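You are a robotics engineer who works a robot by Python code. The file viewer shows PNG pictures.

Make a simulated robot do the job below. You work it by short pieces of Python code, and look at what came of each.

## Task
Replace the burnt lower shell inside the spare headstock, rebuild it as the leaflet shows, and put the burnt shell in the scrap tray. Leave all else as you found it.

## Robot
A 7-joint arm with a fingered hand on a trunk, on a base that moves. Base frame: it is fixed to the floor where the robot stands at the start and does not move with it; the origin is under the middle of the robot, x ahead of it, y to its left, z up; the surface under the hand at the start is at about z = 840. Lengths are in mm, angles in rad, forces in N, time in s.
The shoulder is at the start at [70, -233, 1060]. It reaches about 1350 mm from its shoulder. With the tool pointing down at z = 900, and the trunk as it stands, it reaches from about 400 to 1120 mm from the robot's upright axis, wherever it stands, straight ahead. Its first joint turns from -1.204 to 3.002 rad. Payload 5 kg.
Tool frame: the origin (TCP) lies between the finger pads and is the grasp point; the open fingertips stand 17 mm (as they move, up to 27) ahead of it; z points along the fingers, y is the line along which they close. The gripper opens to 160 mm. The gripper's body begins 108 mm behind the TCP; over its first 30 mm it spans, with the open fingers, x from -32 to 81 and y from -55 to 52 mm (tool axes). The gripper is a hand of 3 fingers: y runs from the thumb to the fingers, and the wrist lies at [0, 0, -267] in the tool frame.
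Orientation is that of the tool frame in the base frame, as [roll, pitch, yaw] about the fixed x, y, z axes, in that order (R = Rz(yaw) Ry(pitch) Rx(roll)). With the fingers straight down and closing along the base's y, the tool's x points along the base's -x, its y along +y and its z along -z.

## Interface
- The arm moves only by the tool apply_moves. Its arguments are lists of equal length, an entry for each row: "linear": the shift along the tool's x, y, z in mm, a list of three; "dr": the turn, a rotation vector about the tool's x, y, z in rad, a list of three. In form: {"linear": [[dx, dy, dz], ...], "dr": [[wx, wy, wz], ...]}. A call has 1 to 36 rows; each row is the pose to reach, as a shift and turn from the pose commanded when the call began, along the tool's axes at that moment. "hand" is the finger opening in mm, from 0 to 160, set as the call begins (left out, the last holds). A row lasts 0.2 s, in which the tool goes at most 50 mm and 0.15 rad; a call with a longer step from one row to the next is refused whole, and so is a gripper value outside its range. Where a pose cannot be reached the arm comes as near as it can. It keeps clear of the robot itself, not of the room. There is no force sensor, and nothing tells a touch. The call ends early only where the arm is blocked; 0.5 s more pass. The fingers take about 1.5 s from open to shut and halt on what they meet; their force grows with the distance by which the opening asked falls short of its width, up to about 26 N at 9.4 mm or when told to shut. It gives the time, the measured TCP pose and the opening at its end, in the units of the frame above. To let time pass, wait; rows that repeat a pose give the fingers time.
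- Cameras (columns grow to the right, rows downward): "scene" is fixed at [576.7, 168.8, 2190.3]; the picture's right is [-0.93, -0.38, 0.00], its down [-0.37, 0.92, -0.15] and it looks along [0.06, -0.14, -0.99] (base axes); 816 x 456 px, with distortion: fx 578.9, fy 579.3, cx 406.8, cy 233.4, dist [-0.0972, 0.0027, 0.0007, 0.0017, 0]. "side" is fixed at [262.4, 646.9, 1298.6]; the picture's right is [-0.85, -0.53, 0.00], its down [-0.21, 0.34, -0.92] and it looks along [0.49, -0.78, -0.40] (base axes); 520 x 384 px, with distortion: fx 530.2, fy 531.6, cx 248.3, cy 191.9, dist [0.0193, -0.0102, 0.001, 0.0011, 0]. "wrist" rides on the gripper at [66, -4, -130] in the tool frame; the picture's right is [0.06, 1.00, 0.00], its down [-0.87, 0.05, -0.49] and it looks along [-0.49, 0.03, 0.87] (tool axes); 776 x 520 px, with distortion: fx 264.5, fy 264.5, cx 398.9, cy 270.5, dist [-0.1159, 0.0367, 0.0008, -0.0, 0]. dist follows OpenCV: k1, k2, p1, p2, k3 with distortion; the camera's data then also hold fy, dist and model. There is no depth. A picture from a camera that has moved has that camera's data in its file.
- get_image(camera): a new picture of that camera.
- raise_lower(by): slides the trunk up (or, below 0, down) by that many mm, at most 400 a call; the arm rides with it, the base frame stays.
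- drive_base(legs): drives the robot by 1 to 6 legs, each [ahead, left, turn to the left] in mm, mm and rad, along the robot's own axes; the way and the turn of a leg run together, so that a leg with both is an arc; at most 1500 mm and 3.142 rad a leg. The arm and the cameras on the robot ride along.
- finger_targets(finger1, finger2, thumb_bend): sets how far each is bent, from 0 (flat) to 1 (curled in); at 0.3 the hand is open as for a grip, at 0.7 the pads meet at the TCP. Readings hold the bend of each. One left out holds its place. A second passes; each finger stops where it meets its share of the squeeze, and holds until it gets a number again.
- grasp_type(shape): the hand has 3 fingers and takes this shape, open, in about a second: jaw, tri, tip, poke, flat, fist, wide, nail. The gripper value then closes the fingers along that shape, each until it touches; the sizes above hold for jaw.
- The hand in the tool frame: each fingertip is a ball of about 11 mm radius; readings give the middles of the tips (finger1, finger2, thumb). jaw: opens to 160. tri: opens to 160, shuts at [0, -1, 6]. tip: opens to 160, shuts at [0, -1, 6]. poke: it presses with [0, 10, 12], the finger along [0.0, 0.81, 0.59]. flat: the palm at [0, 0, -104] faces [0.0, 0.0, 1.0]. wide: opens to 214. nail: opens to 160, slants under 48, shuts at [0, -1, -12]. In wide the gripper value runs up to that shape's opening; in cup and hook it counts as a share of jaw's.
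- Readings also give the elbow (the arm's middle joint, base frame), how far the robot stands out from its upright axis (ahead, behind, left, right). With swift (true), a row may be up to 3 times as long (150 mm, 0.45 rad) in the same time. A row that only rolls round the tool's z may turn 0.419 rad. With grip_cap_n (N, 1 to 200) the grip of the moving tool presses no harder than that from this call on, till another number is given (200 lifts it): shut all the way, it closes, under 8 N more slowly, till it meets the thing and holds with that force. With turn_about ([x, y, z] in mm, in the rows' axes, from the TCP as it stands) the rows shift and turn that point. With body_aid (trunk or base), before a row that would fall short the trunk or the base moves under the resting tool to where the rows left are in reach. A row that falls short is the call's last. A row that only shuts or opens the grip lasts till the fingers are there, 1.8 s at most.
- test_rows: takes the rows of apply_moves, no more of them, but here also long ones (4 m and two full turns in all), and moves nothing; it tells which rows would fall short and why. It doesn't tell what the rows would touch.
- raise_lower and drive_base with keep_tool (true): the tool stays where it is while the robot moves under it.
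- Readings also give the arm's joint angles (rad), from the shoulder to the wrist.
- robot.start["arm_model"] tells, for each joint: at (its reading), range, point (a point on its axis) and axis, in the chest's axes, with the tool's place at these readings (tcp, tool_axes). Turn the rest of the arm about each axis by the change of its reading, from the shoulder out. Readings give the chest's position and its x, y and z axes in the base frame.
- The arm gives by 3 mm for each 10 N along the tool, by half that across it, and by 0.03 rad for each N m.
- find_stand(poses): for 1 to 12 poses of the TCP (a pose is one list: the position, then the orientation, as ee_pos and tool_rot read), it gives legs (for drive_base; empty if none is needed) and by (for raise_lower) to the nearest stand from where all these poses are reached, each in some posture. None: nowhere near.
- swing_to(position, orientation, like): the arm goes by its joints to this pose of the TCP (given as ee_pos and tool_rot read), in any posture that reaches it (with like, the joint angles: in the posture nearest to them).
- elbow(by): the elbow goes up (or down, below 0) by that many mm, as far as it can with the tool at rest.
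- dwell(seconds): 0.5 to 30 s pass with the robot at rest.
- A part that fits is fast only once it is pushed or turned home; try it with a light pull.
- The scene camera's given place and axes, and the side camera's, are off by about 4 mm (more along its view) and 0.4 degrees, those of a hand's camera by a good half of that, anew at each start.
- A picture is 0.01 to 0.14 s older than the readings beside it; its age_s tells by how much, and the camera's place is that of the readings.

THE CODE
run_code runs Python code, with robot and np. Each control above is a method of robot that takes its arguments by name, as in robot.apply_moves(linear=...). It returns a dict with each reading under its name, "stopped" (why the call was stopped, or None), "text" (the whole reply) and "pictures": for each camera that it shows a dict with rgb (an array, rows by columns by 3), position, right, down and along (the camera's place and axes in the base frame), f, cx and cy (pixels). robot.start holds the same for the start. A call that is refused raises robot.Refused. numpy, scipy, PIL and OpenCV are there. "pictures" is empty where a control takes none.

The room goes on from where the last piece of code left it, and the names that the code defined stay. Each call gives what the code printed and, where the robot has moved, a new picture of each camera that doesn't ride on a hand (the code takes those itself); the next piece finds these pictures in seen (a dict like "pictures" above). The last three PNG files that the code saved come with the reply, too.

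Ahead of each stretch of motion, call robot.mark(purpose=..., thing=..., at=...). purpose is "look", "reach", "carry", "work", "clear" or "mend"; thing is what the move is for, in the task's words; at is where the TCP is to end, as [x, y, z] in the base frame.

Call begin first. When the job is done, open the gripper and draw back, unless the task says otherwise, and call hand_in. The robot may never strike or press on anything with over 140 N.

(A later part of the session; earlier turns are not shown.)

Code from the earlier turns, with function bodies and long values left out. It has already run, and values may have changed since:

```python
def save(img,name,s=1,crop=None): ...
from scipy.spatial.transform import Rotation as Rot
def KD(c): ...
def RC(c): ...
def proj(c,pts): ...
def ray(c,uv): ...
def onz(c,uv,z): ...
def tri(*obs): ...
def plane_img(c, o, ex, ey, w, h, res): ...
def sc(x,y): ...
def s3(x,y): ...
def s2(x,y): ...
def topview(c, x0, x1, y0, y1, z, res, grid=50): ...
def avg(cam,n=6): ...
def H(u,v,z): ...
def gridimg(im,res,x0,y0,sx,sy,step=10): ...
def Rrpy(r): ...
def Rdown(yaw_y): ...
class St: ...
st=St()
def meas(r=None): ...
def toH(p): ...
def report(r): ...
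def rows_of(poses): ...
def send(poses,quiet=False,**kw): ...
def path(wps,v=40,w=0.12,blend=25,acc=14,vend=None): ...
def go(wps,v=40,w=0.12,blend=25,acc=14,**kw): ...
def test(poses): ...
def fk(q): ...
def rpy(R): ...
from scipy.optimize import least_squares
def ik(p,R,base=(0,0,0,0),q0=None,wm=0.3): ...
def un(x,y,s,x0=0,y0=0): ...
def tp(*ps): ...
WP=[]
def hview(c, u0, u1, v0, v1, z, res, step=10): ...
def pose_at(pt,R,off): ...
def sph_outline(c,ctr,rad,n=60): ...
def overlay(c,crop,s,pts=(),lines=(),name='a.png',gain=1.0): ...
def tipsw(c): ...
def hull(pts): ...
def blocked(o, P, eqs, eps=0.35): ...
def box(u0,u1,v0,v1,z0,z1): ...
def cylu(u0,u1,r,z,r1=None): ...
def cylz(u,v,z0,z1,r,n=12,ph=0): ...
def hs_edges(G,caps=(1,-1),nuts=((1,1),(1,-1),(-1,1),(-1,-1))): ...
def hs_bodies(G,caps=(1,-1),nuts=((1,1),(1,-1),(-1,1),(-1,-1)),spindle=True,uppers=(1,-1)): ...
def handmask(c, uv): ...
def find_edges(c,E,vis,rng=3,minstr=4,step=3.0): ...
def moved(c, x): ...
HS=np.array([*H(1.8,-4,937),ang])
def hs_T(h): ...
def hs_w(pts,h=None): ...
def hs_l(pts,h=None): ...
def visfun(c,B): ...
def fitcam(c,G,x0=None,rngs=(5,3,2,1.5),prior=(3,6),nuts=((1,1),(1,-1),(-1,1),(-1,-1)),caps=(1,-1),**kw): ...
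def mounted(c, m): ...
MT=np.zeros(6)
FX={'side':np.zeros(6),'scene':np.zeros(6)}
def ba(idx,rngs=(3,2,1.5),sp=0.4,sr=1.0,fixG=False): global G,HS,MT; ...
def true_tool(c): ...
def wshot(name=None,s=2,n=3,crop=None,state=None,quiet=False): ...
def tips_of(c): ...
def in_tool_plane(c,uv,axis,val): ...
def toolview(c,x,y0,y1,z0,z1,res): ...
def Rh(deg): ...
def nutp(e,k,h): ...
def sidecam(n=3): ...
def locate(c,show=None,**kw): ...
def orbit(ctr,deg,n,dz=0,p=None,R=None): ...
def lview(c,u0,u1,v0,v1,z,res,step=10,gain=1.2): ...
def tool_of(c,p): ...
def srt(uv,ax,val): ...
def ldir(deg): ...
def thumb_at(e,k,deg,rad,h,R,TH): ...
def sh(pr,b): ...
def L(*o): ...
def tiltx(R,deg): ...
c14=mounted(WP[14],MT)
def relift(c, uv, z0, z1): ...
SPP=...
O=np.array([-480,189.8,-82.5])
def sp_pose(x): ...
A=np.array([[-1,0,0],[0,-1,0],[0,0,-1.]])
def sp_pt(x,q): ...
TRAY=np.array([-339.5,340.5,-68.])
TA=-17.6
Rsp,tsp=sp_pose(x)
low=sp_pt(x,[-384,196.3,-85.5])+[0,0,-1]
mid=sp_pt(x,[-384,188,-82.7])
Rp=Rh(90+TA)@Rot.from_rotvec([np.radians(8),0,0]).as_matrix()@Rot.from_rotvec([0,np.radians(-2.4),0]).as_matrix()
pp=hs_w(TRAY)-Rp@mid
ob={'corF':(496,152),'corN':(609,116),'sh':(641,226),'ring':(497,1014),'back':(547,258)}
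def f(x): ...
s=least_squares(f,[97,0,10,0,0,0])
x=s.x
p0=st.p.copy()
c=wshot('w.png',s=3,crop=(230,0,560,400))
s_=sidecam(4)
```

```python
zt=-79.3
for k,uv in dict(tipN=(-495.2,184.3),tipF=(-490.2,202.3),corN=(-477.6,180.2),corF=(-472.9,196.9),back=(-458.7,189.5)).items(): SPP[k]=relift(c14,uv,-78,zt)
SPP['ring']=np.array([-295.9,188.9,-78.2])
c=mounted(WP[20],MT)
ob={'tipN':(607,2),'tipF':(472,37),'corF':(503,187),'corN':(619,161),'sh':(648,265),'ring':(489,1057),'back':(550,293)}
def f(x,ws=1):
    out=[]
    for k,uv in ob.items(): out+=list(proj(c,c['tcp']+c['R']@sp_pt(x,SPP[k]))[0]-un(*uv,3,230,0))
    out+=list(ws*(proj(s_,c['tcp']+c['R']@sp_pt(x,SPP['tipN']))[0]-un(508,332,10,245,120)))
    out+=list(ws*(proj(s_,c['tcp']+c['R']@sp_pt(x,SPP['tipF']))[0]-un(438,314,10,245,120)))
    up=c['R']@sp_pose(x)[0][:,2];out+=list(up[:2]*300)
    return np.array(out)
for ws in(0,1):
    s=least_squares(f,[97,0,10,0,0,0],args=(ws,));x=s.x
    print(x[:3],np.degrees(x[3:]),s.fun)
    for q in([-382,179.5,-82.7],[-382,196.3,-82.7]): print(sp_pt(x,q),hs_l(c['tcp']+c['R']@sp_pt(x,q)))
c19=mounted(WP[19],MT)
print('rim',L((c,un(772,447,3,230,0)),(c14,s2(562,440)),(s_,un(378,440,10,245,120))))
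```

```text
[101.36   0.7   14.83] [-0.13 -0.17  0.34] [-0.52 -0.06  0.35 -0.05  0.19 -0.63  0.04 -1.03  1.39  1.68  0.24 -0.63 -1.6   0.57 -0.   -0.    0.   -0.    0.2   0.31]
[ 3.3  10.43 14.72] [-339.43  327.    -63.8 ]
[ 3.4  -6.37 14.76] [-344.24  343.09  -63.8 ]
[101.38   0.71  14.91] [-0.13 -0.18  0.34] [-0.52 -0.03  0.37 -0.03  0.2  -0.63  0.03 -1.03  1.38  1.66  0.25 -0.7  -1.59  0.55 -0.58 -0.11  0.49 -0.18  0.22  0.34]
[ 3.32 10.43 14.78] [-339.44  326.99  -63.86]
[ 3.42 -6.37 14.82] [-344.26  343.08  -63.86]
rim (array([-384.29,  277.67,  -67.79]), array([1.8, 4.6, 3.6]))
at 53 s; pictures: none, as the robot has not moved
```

```python
robot.mark(purpose='mend',thing='spanner',at=(st.p+st.R@np.array([3,2.5,9.3])).tolist())
go([(st.p+st.R@np.array([3,2.5,9.3]),st.R)],v=5,acc=4,hand=26)
def fit_sp(c,x0,rngs=(5,3,2,1.5),prior=(3,3,3,0.1,0.03,0.03)):
    # edge fit of the spanner in the tool frame
    x=np.array(x0,float)
    E0=np.array([[SPP['tipN']*.8+SPP['corN']*.2,SPP['corN']],[SPP['tipF']*.8+SPP['corF']*.2,SPP['corF']]]+SPE)
    for rg in rngs:
        def world(x):
            R_,t=sp_pose(x);return ((E0-O)@A.T@R_.T+t)@c['R'].T+c['tcp']
        I,S_,uv,nr=find_edges(c,world(x),lambda P,uv:handmask(c,uv),rg,step=2)
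        def f(x):
            E=world(x);P=E[I,0]+(E[I,1]-E[I,0])*S_[:,None]
            return np.concatenate([((proj(c,P)-uv)*nr).sum(1),(x-x0)/np.array(prior)])
        s=least_squares(f,x,loss='cauchy',f_scale=rg*.3);x=s.x
    return x,uv,[proj(c,e) for e in world(x)],np.median(np.abs(s.fun[:-6]))
# outline taken from the picture just measured
def sp_back(uv,z):
    R_,t=sp_pose(x);c=mounted(WP[20],MT);o,d=ray(c,un(*uv,3,230,0))
    o=A.T@R_.T@(c['R'].T@(o-c['tcp'])-t)+O;d=A.T@R_.T@c['R'].T@d
    return o+d*(z-o[2])/d[2]
for k in('tipN','tipF','corN','corF'): SPP[k]=sp_back(ob[k],zt)
chains=[([(466,38),(445,62),(431,100),(427,150),(434,200),(455,245),(480,270)],-81),([(635,2),(663,30),(682,72),(689,120),(685,170),(671,215),(645,255)],-81),
 ([(484,285),(490,350),(489,420),(483,550),(474,720),(466,880),(459,975)],-82),([(645,285),(625,350),(607,430),(586,550),(566,700),(544,880),(532,980)],-82),
 ([(505,189),(555,206),(580,197),(617,164)],zt),([(433,1050),(440,1078),(463,1095),(490,1099),(518,1092),(538,1074),(543,1052)],-78.5)]
SPE=[]
for ch,z in chains:
    q=[sp_back(p_,z) for p_ in ch];SPE+=[[a_,b_] for a_,b_ in zip(q[:-1],q[1:])]
X20=x.copy()
c=wshot()
xs,uv,ln,md=fit_sp(c,X20+[-3,-2.5,-9.3,0,0,0]);print(xs[:3],np.degrees(xs[3:]),md,c['tips'])
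overlay(c,(300,0,500,400),3,pts=[uv],lines=ln)
```

```text
t 54.4 pos [ 856.5 -318.8  874.2] H [-339.95  331.33  874.2 ] err [ 1.52  0.43 -1.34] rot err [-1.3 -2.3  5.3] open 25.6 stop None
   tips [[14.5, 22.8, 6.3], [-15.1, 22.6, 5.5], [-0.5, -25.5, 5.5]] q [1.724, 0.84, -2.161, 1.251, -1.145, 0.232, -0.634]
pic 21 tcp local [-341.78  335.84  -58.98] off cmd [0.88 3.59 0.32] rot [-1.9 -2.7  4.5]
[98.24 -1.56  6.52] [-0.03  0.47  0.26] 0.3177421985706609 [[14.5, 22.8, 6.3], [-15.1, 22.6, 5.5], [-0.5, -25.5, 5.5]]
at 54 s; pictures: scene, side, a.png
```

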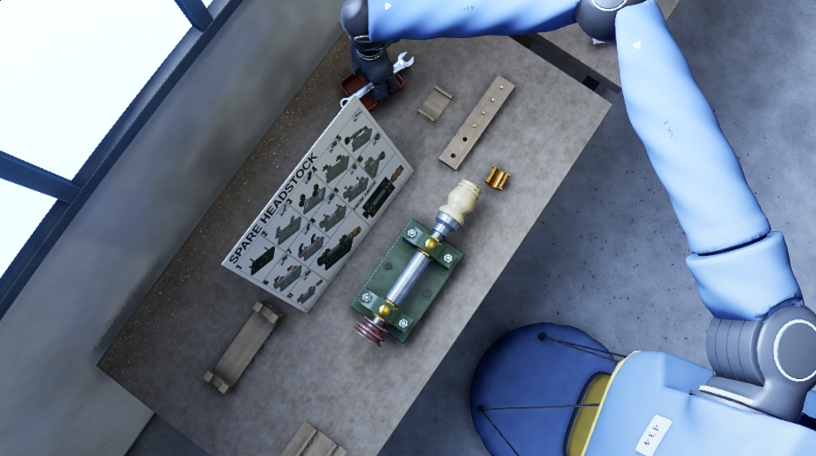

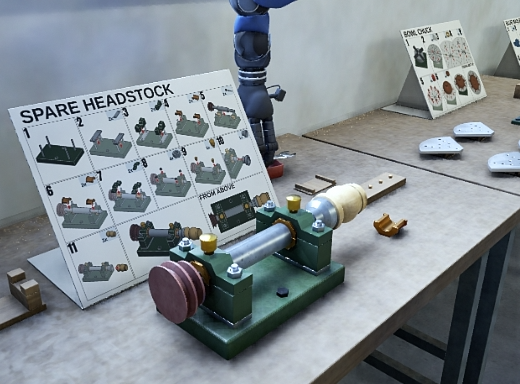

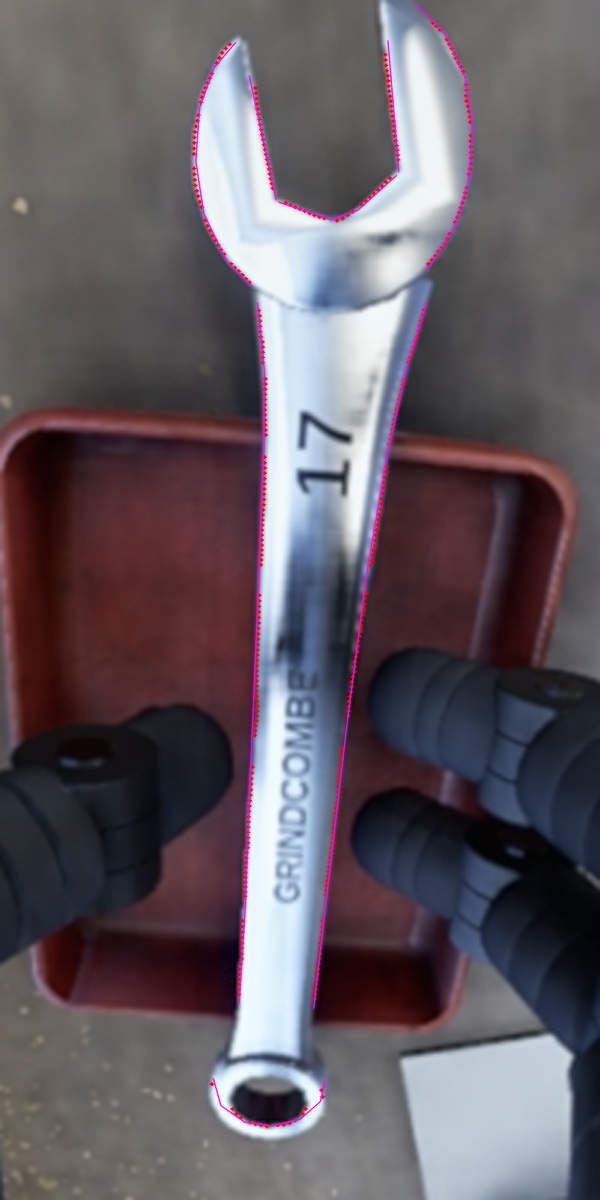

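```python
SPE=SPE[:-6]
q=[sp_back(p_,-78.5) for p_ in [(433,1050),(436,1070),(447,1087),(466,1097),(490,1100),(512,1096),(530,1085),(540,1070),(543,1052)]]
SPE+=[[a_,b_] for a_,b_ in zip(q[:-1],q[1:])]
send([(st.p+[0,0,-0.6],st.R)]*3,hand=0)
robot.mark(purpose='carry',thing='spanner',at=(st.p+[0,0,45]).tolist())
go([(st.p+[0,0,45],st.R)],v=15,acc=6)
c=wshot()
xs,uv,ln,md=fit_sp(c,[98,-1.5,6,0,0,0]);print(xs[:3],np.degrees(xs[3:]),md,c['tips'])
overlay(c,(300,0,500,400),3,pts=[uv],lines=ln)
```

```text
t 56.7 pos [ 856.9 -318.9  874.3] H [-339.96  331.74  874.3 ] err [ 1.92  0.33 -0.64] rot err [-2.2 -4.   5.3] open 0.2 stop None
   tips [[14.9, 5.8, 3.0], [-15.0, 5.8, 4.3], [-0.3, -6.6, 1.6]] q [1.724, 0.84, -2.161, 1.251, -1.145, 0.232, -0.634]
t 58.2 pos [ 857.2 -319.4  919.9] H [-340.38  332.15  919.9 ] err [ 2.22 -0.17 -0.04] rot err [-2.2 -4.   5.3] open 0.1 stop None
   tips [[15.3, 4.6, 3.3], [-15.6, 5.4, 5.1], [0.3, -3.6, 1.3]] q [1.78, 0.852, -2.145, 1.274, -1.206, 0.241, -0.639]
pic 22 tcp local [-341.62  335.55  -13.49] off cmd [1.04 3.31 1.41] rot [-3.1 -1.1  3.5]
[98.56 -1.74 -3.96] [ 2.83  2.38 -0.58] 0.5696933506512357 [[15.3, 4.6, 3.3], [-15.6, 5.4, 5.1], [0.3, -3.6, 1.3]]
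at 58 s; pictures: scene, side, a.png
```

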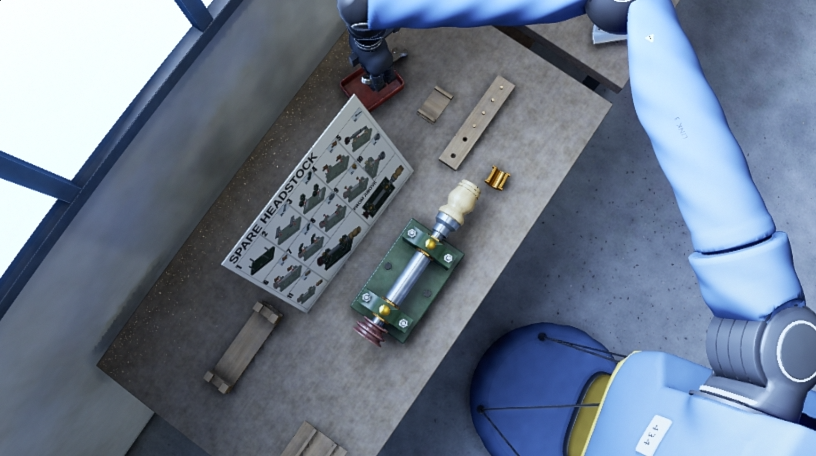

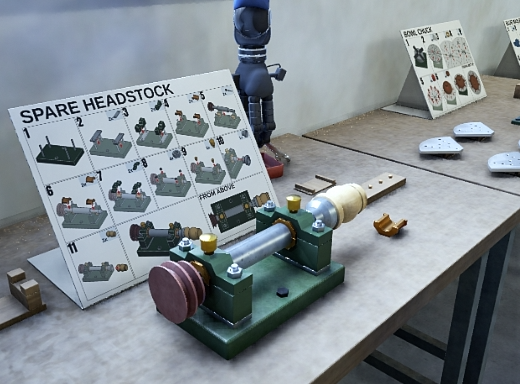

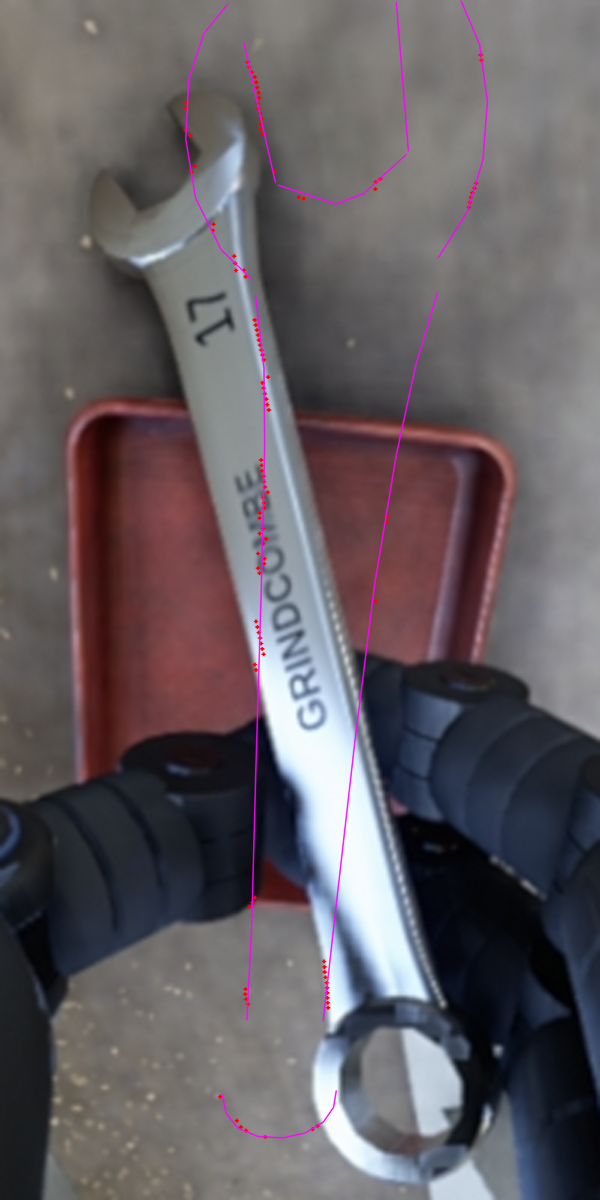

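```python
c=wshot('w.png',s=2,crop=(200,0,620,460))
s_=sidecam(4);save(s_['rgb'],'b.png',9,(225,95,335,195))
sc_=moved(avg('scene',4),FX['scene']);save(sc_['rgb'],'c.png',8,(325,25,435,120))
```

```text
pic 23 tcp local [-341.62  335.55  -13.49] off cmd [1.04 3.31 1.41] rot [-3.1 -1.1  3.5]
at 58 s; pictures: w.png, b.png, c.png
```

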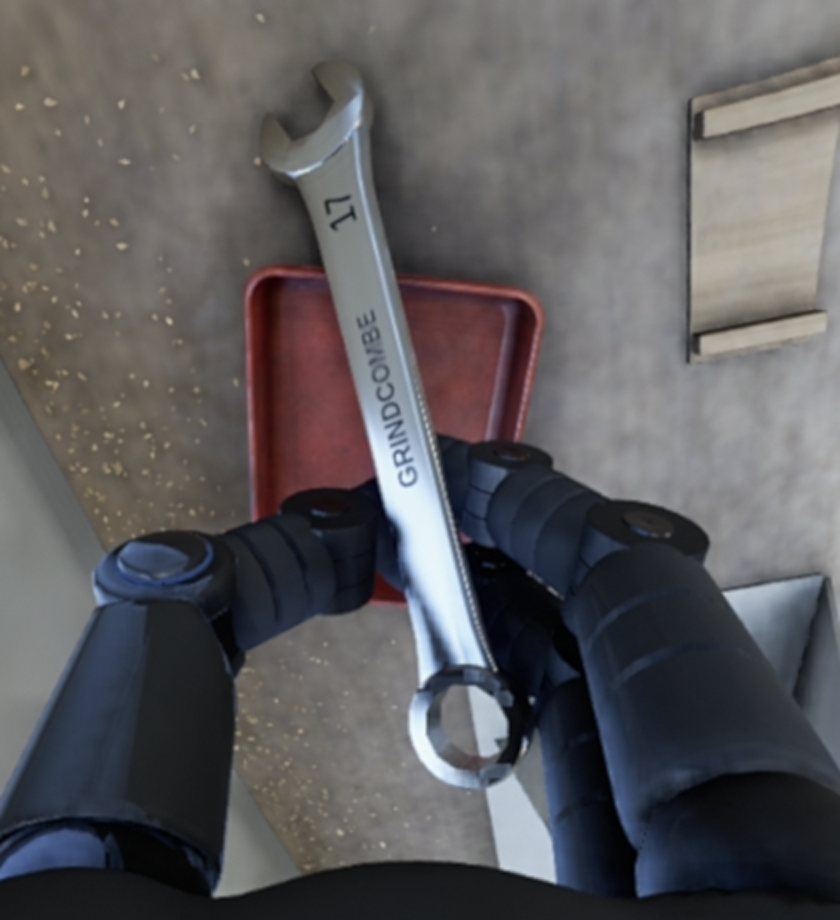

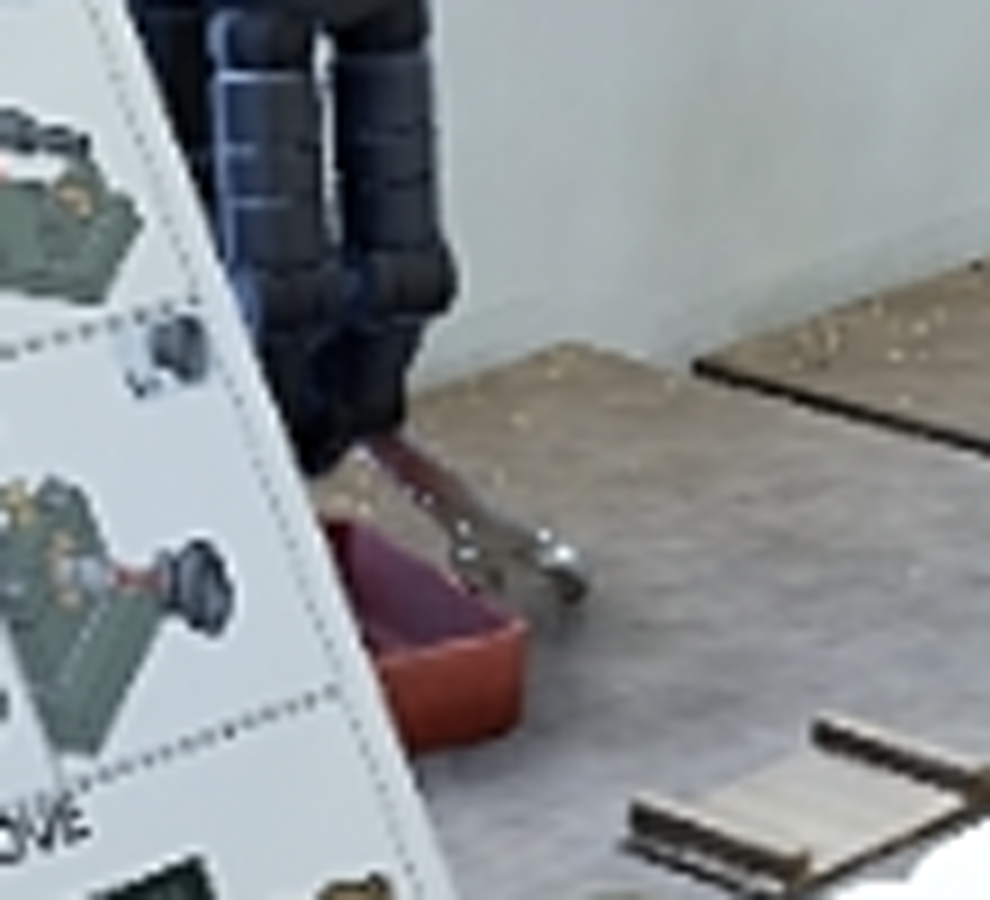

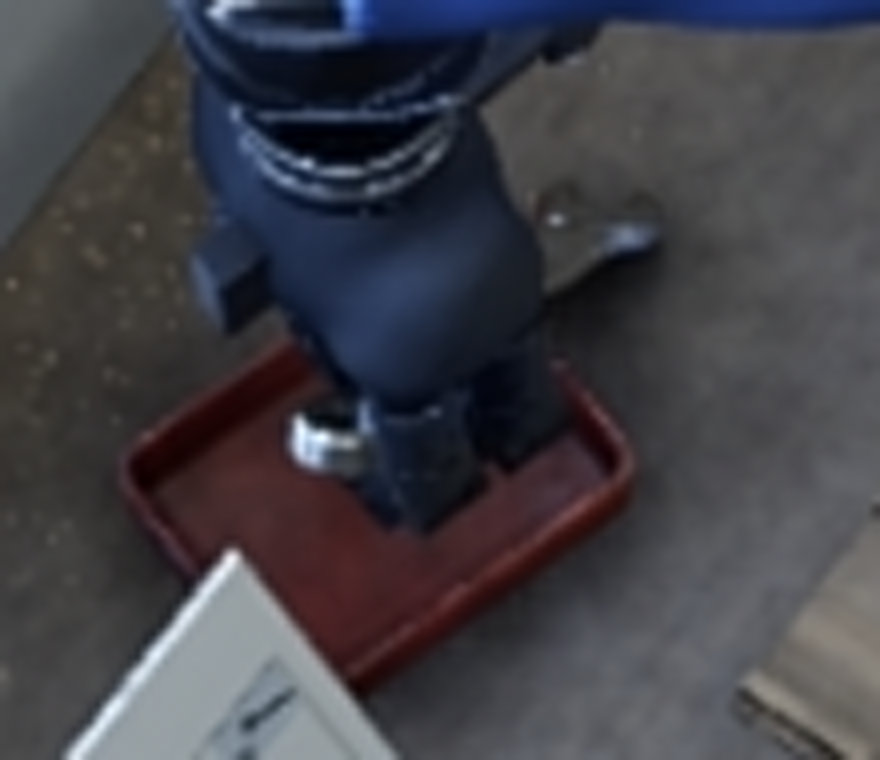

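```python
ob={'tipN':(318,68),'tipF':(268,116),'corF':(292,140),'corN':(334,102),'ring':(463,732),'back':(322,165),'one':(341,226)}
SPP['one']=sp_back((546,462),-80)
SPP['G']=sp_back((509,856),-80);SPP['E']=sp_back((527,645),-80)
ob.update(G=(408,480),E=(367,318))
def f(x,ws=1):
    out=[]
    for k,uv in ob.items(): out+=list((0.4 if 'tip' in k else 1)*(proj(c,c['tcp']+c['R']@sp_pt(x,SPP[k]))[0]-un(*uv,2,200,0)))
    out+=list(ws*(proj(s_,c['tcp']+c['R']@sp_pt(x,SPP['tipN']+[0,0,-3]))[0]-un(575,600,9,225,95)))
    out+=list(ws*(proj(sc_,c['tcp']+c['R']@sp_pt(x,SPP['ring']+[0,0,-4]))[0]-un(335,440,8,325,25)))
    return np.array(out)
x20=x.copy()
s=least_squares(f,[110,-30,65,0,-0.55,-0.2]);x23=s.x
print(x23[:3],np.degrees(x23[3:]),s.fun)
for nm,q in(('tipN',SPP['tipN']+[0,0,-6]),('tipF',SPP['tipF']+[0,0,-6]),('com',[-392,188,-82.7]),('-340',[-340,188,-85.5]),('ring',[-296,189,-87])): print(nm,sp_pt(x23,q),hs_l(c['tcp']+c['R']@sp_pt(x23,q)))
```

```text
[104.33 -33.44  70.82] [-18.94 -38.02 -24.22] [-0.91  0.33  0.1  -0.57 -0.24  1.28  0.55  0.17 -0.04 -0.93 -0.92 -1.27  1.8  -0.93 -0.27  1.16 -0.17  0.69 -1.05 -0.87  0.76 -1.84]
tipN [116.64 -31.44  82.09] [-462.62  332.94  -95.25]
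tipF [104.24 -46.07  81.75] [-454.85  350.47  -94.9 ]
com [42.71 -8.03 13.34] [-384.89  331.22  -26.72]
-340 [  4.39   7.21 -18.47] [-343.75  327.37    4.97]
ring [-28.05  18.86 -45.87] [-309.25  325.29   32.27]
at 58 s; pictures: none, as the robot has not moved
```

```python
off=np.array([1.0,3.0,0.5])
robot.mark(purpose='mend',thing='spanner',at=hs_w([-326,345,-68]).tolist())
go([(hs_w(np.array([-333,339,-30])-off),Rh(82)),(hs_w(np.array([-326,345,-48])-off),Rh(88)),(hs_w(np.array([-326,347,-67])-off),Rh(88))],v=8,w=0.05,acc=4,blend=6)
c=wshot('w.png',s=2,crop=(200,0,620,460))
s_=sidecam(4);save(s_['rgb'],'b.png',7,(225,115,335,195))
```

```text
t 60.5 pos [ 872.3 -306.   868.3] H [-324.01  343.96  868.3 ] err [2.43 0.51 0.96] rot err [ 0.1  0.6 -1.5] open 0.1 stop None
   tips [[14.9, 5.6, 4.5], [-14.7, 4.4, 5.5], [-0.3, -4.2, 2.1]] q [1.688, 0.806, -2.126, 1.201, -1.154, 0.234, -0.894]
pic 24 tcp local [-325.45  346.34  -66.4 ] off cmd [1.55 2.34 1.1 ] rot [-0.6  1.5 -0.3]
at 61 s; pictures: scene, side, w.png, b.png
```

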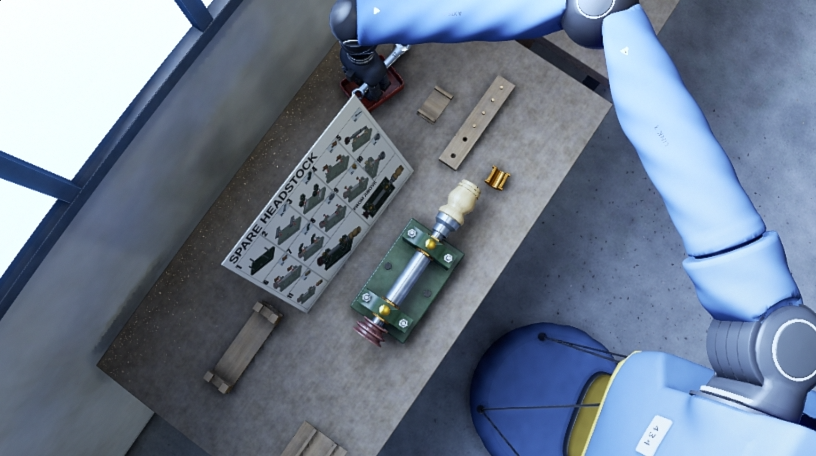

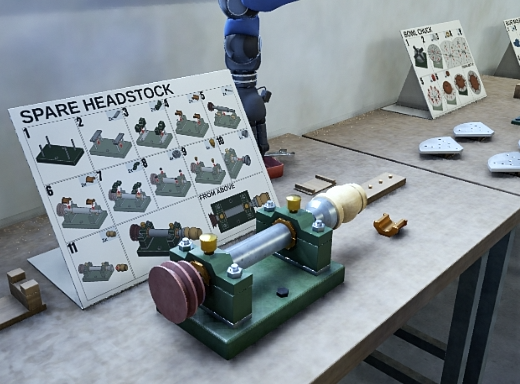

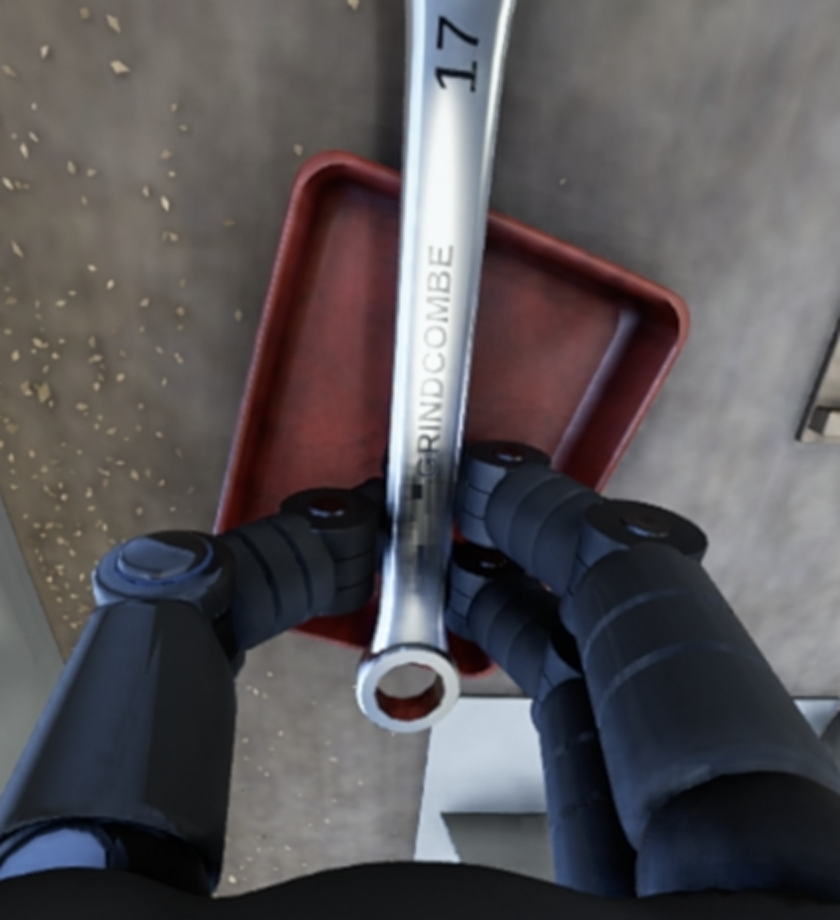

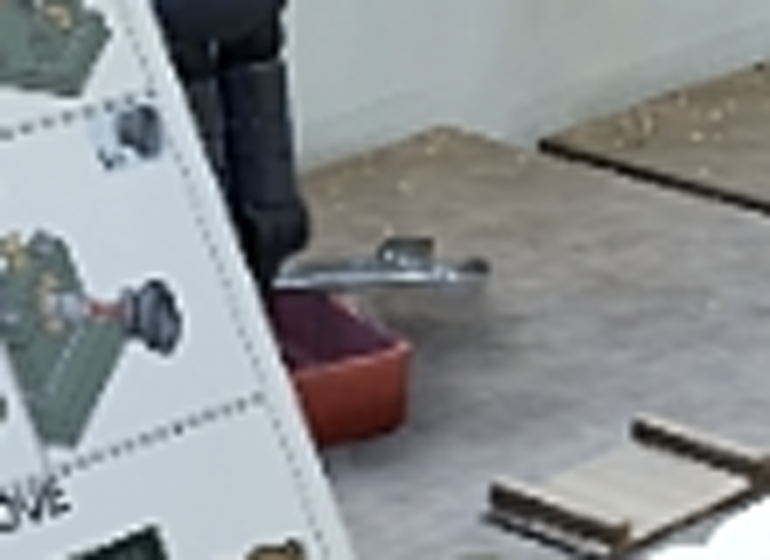

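```python
ob={'ring':(410,689),'one':(458,82),'G':(428,468),'E':(440,253)}
def f(x,ws=1):
    out=[]
    for k,uv in ob.items(): out+=list(proj(c,c['tcp']+c['R']@sp_pt(x,SPP[k]))[0]-un(*uv,2,200,0))
    out+=list(ws*(proj(s_,c['tcp']+c['R']@sp_pt(x,SPP['tipN']))[0]-un(488,263,7,225,115)))
    out+=list(ws*(proj(s_,c['tcp']+c['R']@sp_pt(x,SPP['tipF']))[0]-un(432,240,7,225,115)))
    return np.array(out)
s=least_squares(f,[130,0,5,0,-0.1,0]);x24=s.x
print(x24[:3],np.degrees(x24[3:]),s.fun)
for nm,q in(('jaw',O),('com',[-392,188,-82.7]),('-340',[-340,188,-85.5]),('ring',[-296,189,-87])): print(nm,sp_pt(x24,q),hs_l(c['tcp']+c['R']@sp_pt(x24,q)))
print([hs_l(onz(c,un(*p_,2,200,0),HS[2]-68)) for p_ in[(325,153),(688,305),(490,672),(300,636)]])
```

```text
[145.2    2.02   9.88] [ 10.51 -11.04   0.61] [ 0.03 -0.26 -0.65 -0.04 -0.52  0.62  1.11 -0.31 -0.65  0.06  0.76  0.36]
jaw [145.2    2.02   9.88] [-470.5   339.2   -76.13]
com [58.74  4.37 -6.45] [-384.    339.91  -59.89]
-340 [  7.17   4.23 -13.7 ] [-332.46  341.87  -52.69]
ring [-36.27   3.29 -20.86] [-289.07  344.35  -45.57]
[array([-412.53,  364.28,  -68.  ]), array([-385.19,  278.05,  -68.  ]), array([-267.37,  313.65,  -68.  ]), array([-281.95,  377.14,  -68.  ])]
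at 61 s; pictures: none, as the robot has not moved
```

```python
M=hs_T(HS)[0]
go([(st.p+M@np.array([14,4,-3.0]),Rh(86))],v=5,acc=3)
c=wshot('w.png',s=2,crop=(200,0,620,460))
s_=sidecam(4);save(s_['rgb'],'b.png',7,(225,115,335,195))
```

```text
t 62.0 pos [ 879.6 -293.3  864.3] H [-310.02  348.31  864.3 ] err [ 2.77  0.42 -0.04] rot err [-1.4 -1.2  2.4] open 0.1 stop None
   tips [[14.9, 5.6, 4.5], [-14.7, 4.7, 4.5], [0.1, -4.7, 3.1]] q [1.676, 0.787, -2.112, 1.192, -1.157, 0.229, -0.85]
pic 25 tcp local [-311.6   350.59  -69.5 ] off cmd [1.4  2.59 1.  ] rot [-1.1 -0.5  1.9]
at 62 s; pictures: scene, side, w.png, b.png
```

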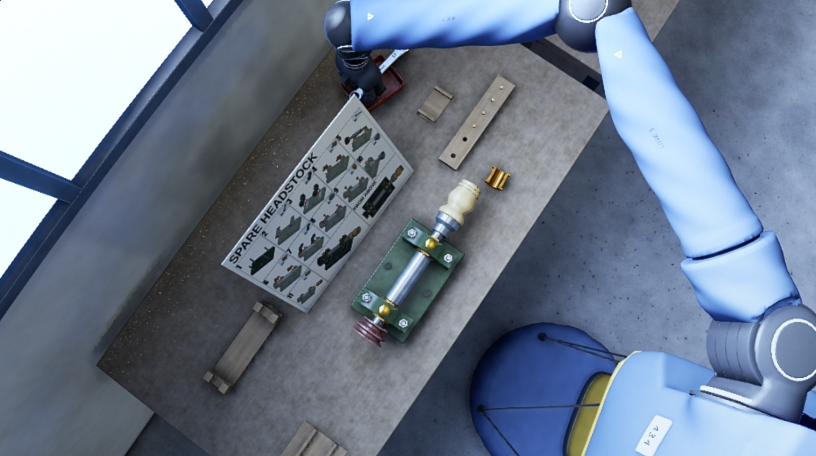

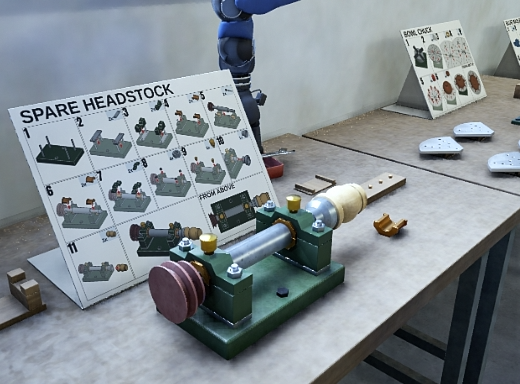

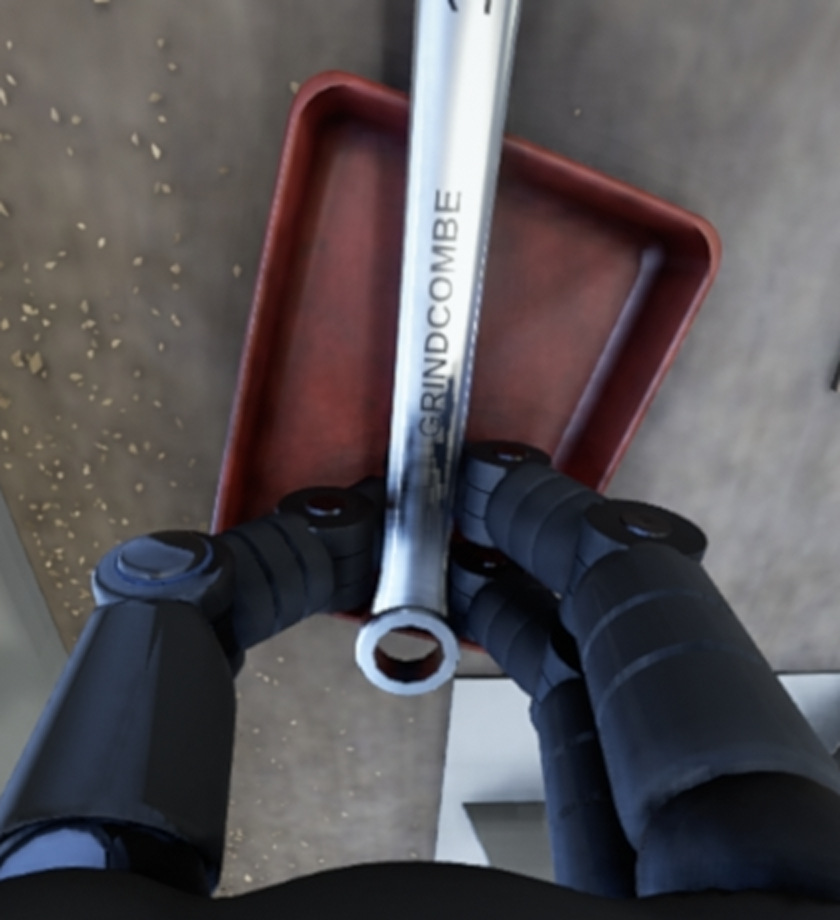

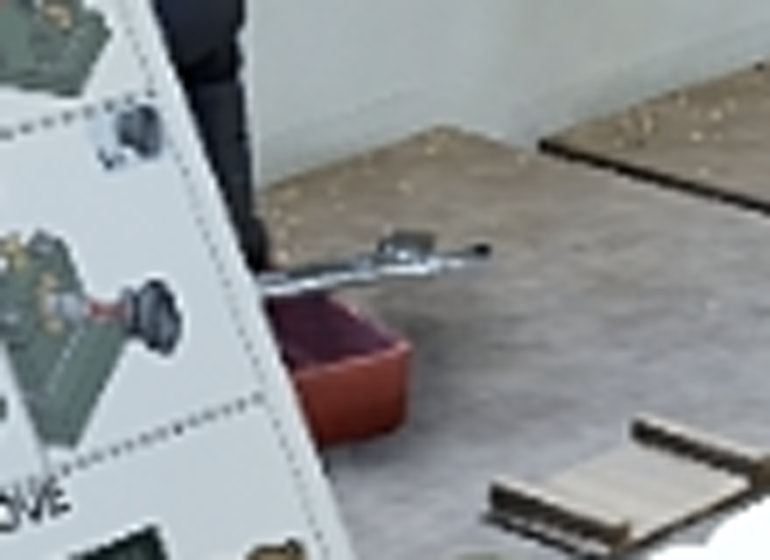

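```python
send([(st.p+M@np.array([-1,0,0.0]),st.R)]*2,hand=10,quiet=True)
send([(st.p,st.R)]*2,hand=24)
c=wshot('w.png',s=2,crop=(200,0,620,460))
s_=sidecam(4);save(s_['rgb'],'b.png',7,(225,115,335,195))
```

```text
t 63.7 pos [ 878.8 -294.   864.2] H [-310.88  347.68  864.2 ] err [ 2.19  0.7  -0.14] rot err [-1.1 -0.1  2.4] open 25.5 stop None
   tips [[14.5, 22.0, 6.2], [-14.6, 23.7, 6.3], [0.1, -23.2, 4.4]] q [1.677, 0.787, -2.114, 1.189, -1.159, 0.232, -0.852]
pic 26 tcp local [-311.83  351.34  -69.48] off cmd [2.17 3.34 1.02] rot [-1.6  2.5  0.9]
at 64 s; pictures: scene, side, w.png, b.png
```

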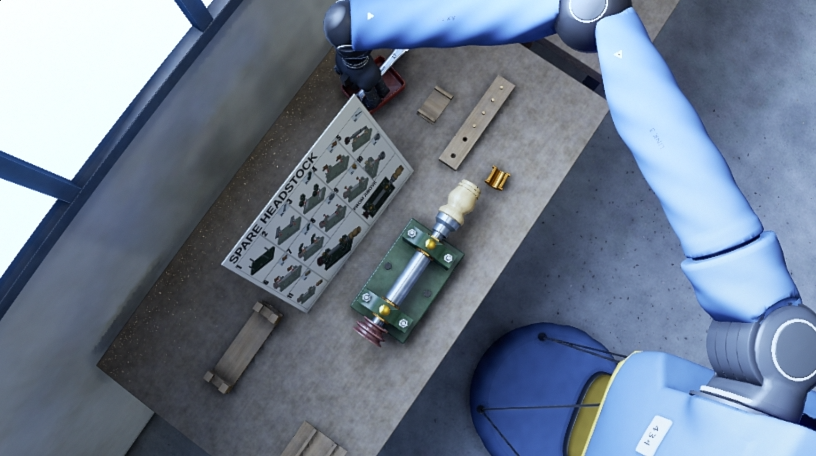

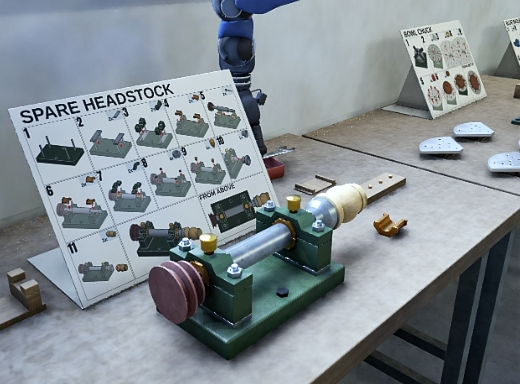

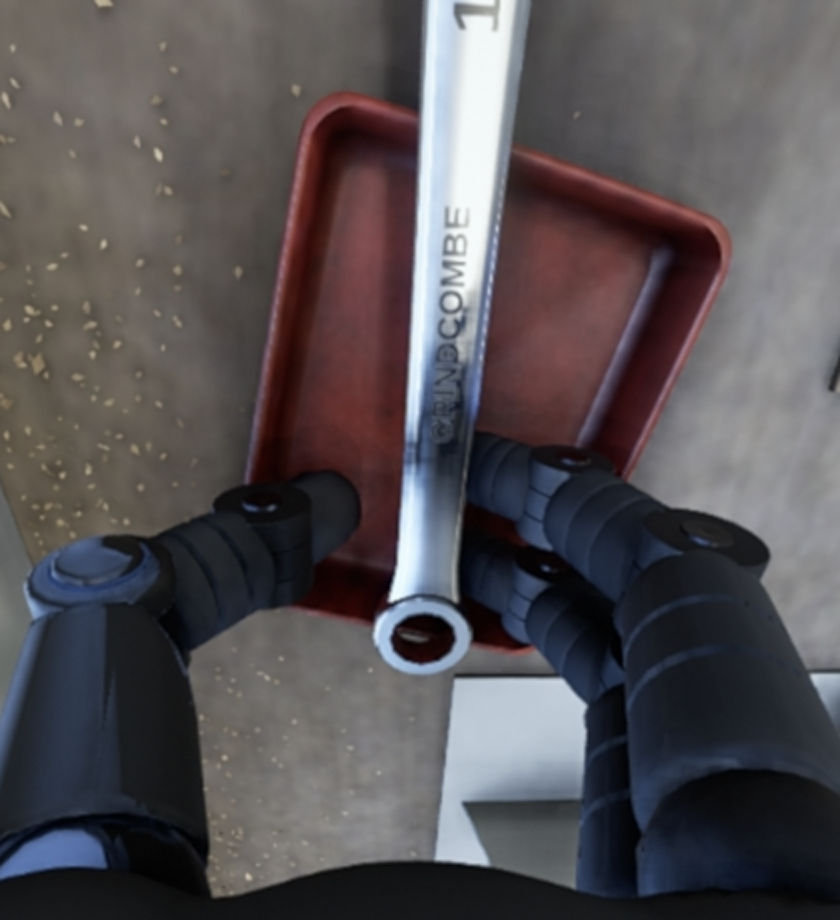

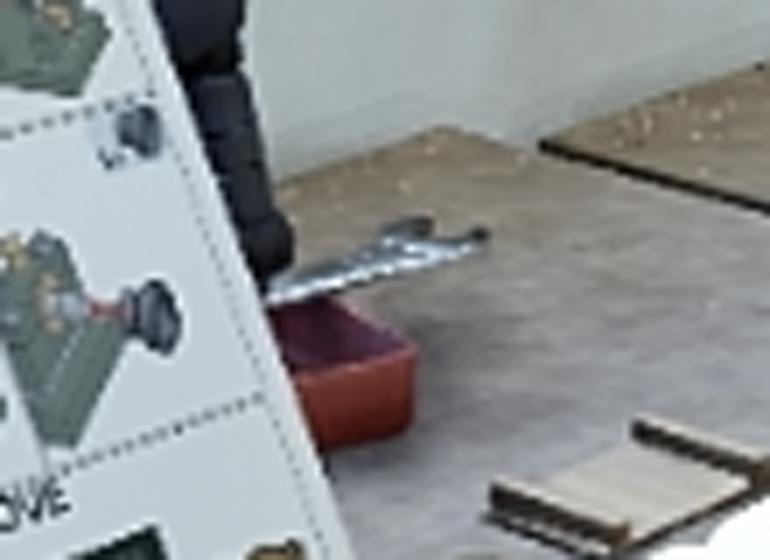

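```python
ob={'ring':(424,634),'one':(477,15),'G':(442,433),'E':(457,215)}
def f(x,ws=1):
    out=[]
    for k,uv in ob.items(): out+=list(proj(c,c['tcp']+c['R']@sp_pt(x,SPP[k]))[0]-un(*uv,2,200,0))
    out+=list(ws*(proj(s_,c['tcp']+c['R']@sp_pt(x,SPP['tipN']))[0]-un(488,232,7,225,115)))
    out+=list(ws*(proj(s_,c['tcp']+c['R']@sp_pt(x,SPP['tipF']))[0]-un(430,218,7,225,115)))
    return np.array(out)
s=least_squares(f,[150,0,0,0,0,0]);x26=s.x
print(x26[:3],np.degrees(x26[3:]),s.fun)
for nm,q in(('jaw',O),('com',[-392,188,-82.7]),('-340',[-340,188,-85.5]),('-315',[-315,181,-85.5]),('ring',[-296,189,-87])): print(nm,sp_pt(x26,q),hs_l(c['tcp']+c['R']@sp_pt(x26,q)))
print([hs_l(onz(c,un(*p_,2,200,0),HS[2]-68)) for p_ in[(335,95),(728,228),(520,650),(290,606)]])
```

```text
[154.56   3.59  -4.37] [ 1.38 -1.39 -1.33] [-0.17  0.01 -0.26  0.55 -0.2   0.18  0.74 -0.92 -1.14 -0.65  0.24 -0.18]
jaw [154.56   3.59  -4.37] [-465.76  337.12  -64.75]
com [66.65  7.45 -6.23] [-377.79  339.33  -63.08]
-340 [14.61  8.6  -4.68] [-325.8   341.76  -64.75]
-315 [-10.22  16.18  -5.1 ] [-300.51  335.91  -64.37]
ring [-29.43   8.59  -4.25] [-281.87  344.8   -65.27]
[array([-409.15,  363.4 ,  -68.  ]), array([-386.1 ,  276.97,  -68.  ]), array([-265.08,  312.36,  -68.  ]), array([-283.79,  384.67,  -68.  ])]
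at 64 s; pictures: none, as the robot has not moved
```

```python
send([(st.p+M@np.array([-1,-2,3.0]),st.R),(st.p+M@np.array([-3,-4,3.5]),st.R),(st.p+M@np.array([-5,-5,3.5]),st.R)],hand=42)
go([(hs_w([-330,339,-35]),Rh(87)),(hs_w([-362,337,-22]),Rh(87))],v=18,acc=8,blend=8)
c=wshot('w.png',s=2,crop=(200,0,620,460))
```

```text
t 64.8 pos [ 873.6 -295.6  869.9] H [-313.58  342.95  869.9 ] err [2.96 2.88 2.06] rot err [2.9 2.9 1.4] open 43.3 stop None
   tips [[14.9, 30.5, 6.1], [-15.0, 28.3, 5.1], [0.2, -31.2, 2.6]] q [1.684, 0.799, -2.11, 1.203, -1.166, 0.232, -0.855]
t 66.3 pos [ 856.1 -336.7  914.3] H [-357.51  334.85  914.3 ] err [0.69 2.44 1.46] rot err [1.7 2.2 2. ] open 41.8 stop None
   tips [[14.9, 30.5, 6.1], [-15.5, 31.0, 5.2], [-1.1, -32.0, 4.5]] q [1.747, 0.862, -2.114, 1.229, -1.22, 0.239, -0.923]
pic 27 tcp local [-360.23  339.15  -20.93] off cmd [1.77 2.15 1.07] rot [2.  1.9 0.9]
at 66 s; pictures: scene, side, w.png
```

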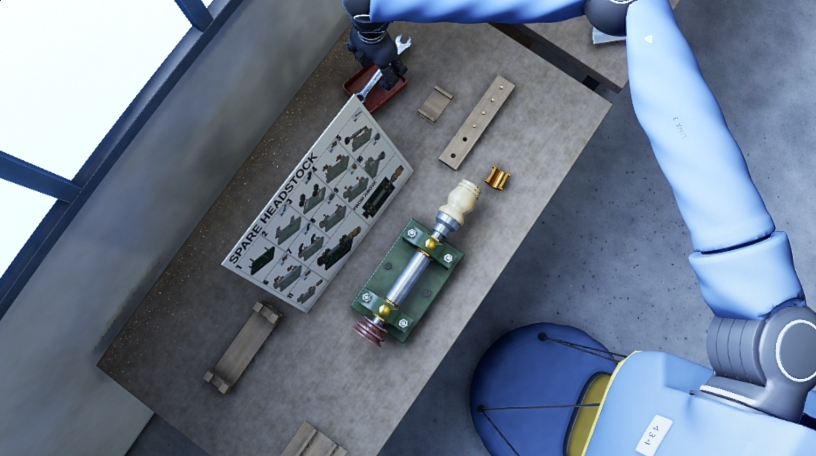

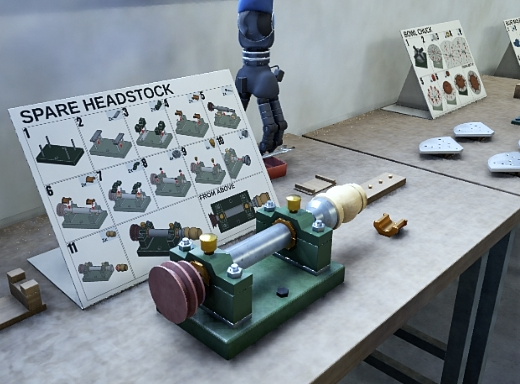

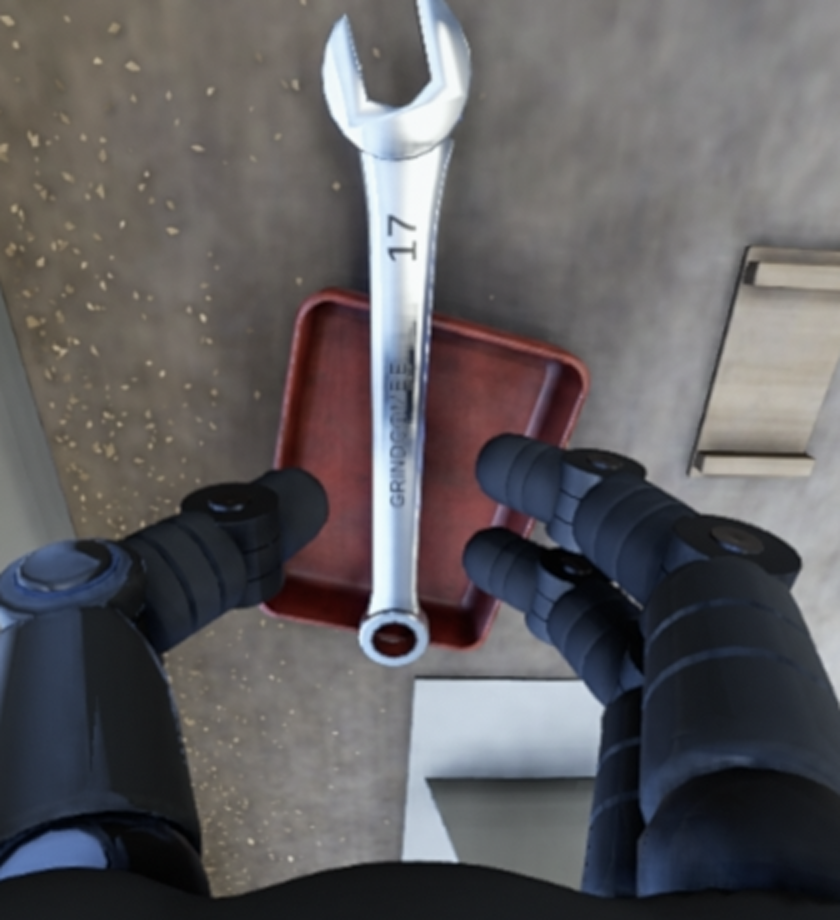

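```python
xs,uv,ln,md=fit_sp(c,[105,-2,43.5,0,0,-0.02],prior=(3,3,1.5,0.03,0.01,0.03));print(xs[:3],np.degrees(xs[3:]),md)
def sp_world(c,x,q): return c['tcp']+c['R']@sp_pt(x,q)
g=sp_world(c,xs,[-379,188,-82.7]);hd=hs_l(sp_world(c,xs,[-340,188.7,-82.7]))-hs_l(sp_world(c,xs,[-420,187.3,-82.7]))
hdg=-np.degrees(np.arctan2(hd[1],hd[0]));print(hs_l(g),hdg,hs_l(sp_world(c,xs,O)))
overlay(c,(300,0,500,400),2,pts=[uv],lines=ln,name='b.png')
r=robot.grasp_type(shape='nail');st.last=r
Rn=Rh(90+hdg+1)
pn=g-Rn@np.array([0,-1,-4.5])-M@np.array([1.7,2.4,1.0])
robot.mark(purpose='mend',thing='spanner',at=pn.tolist())
send([(st.p,st.R)],hand=30,quiet=True)
go([(pn,Rn)],v=14,acc=5)
c=wshot()
xs,uv,ln,md=fit_sp(c,[101,-2,-4.5,0,0,0],prior=(3,3,1.5,0.03,0.01,0.03));print(xs[:3],np.degrees(xs[3:]),md,c['tips'])
overlay(c,(280,0,520,400),3,pts=[uv],lines=ln)
```

```text
[104.52  -2.62  43.38] [14.43  2.48 -1.1 ] 0.6495137985111173
[-363.81  338.41  -69.53] -3.1409699727435623 [-464.68  336.29  -64.47]
t 71.6 pos [ 854.2 -341.7  863.2] H [-362.8   334.09  863.2 ] err [1.49 0.4  3.39] rot err [-1.2 -8.6  3. ] open 30.4 stop None
   tips [[15.1, 26.2, -11.2], [-14.4, 26.0, -12.3], [0.1, -26.2, -13.6]] q [1.698, 0.857, -2.142, 1.216, -1.14, 0.227, -0.929]
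pic 28 tcp local [-363.4   338.61  -70.38] off cmd [2.08 3.6  4.65] rot [-1.  -9.   1.8]
[100.79  -2.17  -6.63] [17.81  1.99 -0.18] 0.6251828152869294 [[15.1, 26.2, -11.2], [-14.4, 26.0, -12.3], [0.1, -26.2, -13.6]]
at 72 s; pictures: scene, side, b.png, a.png
```

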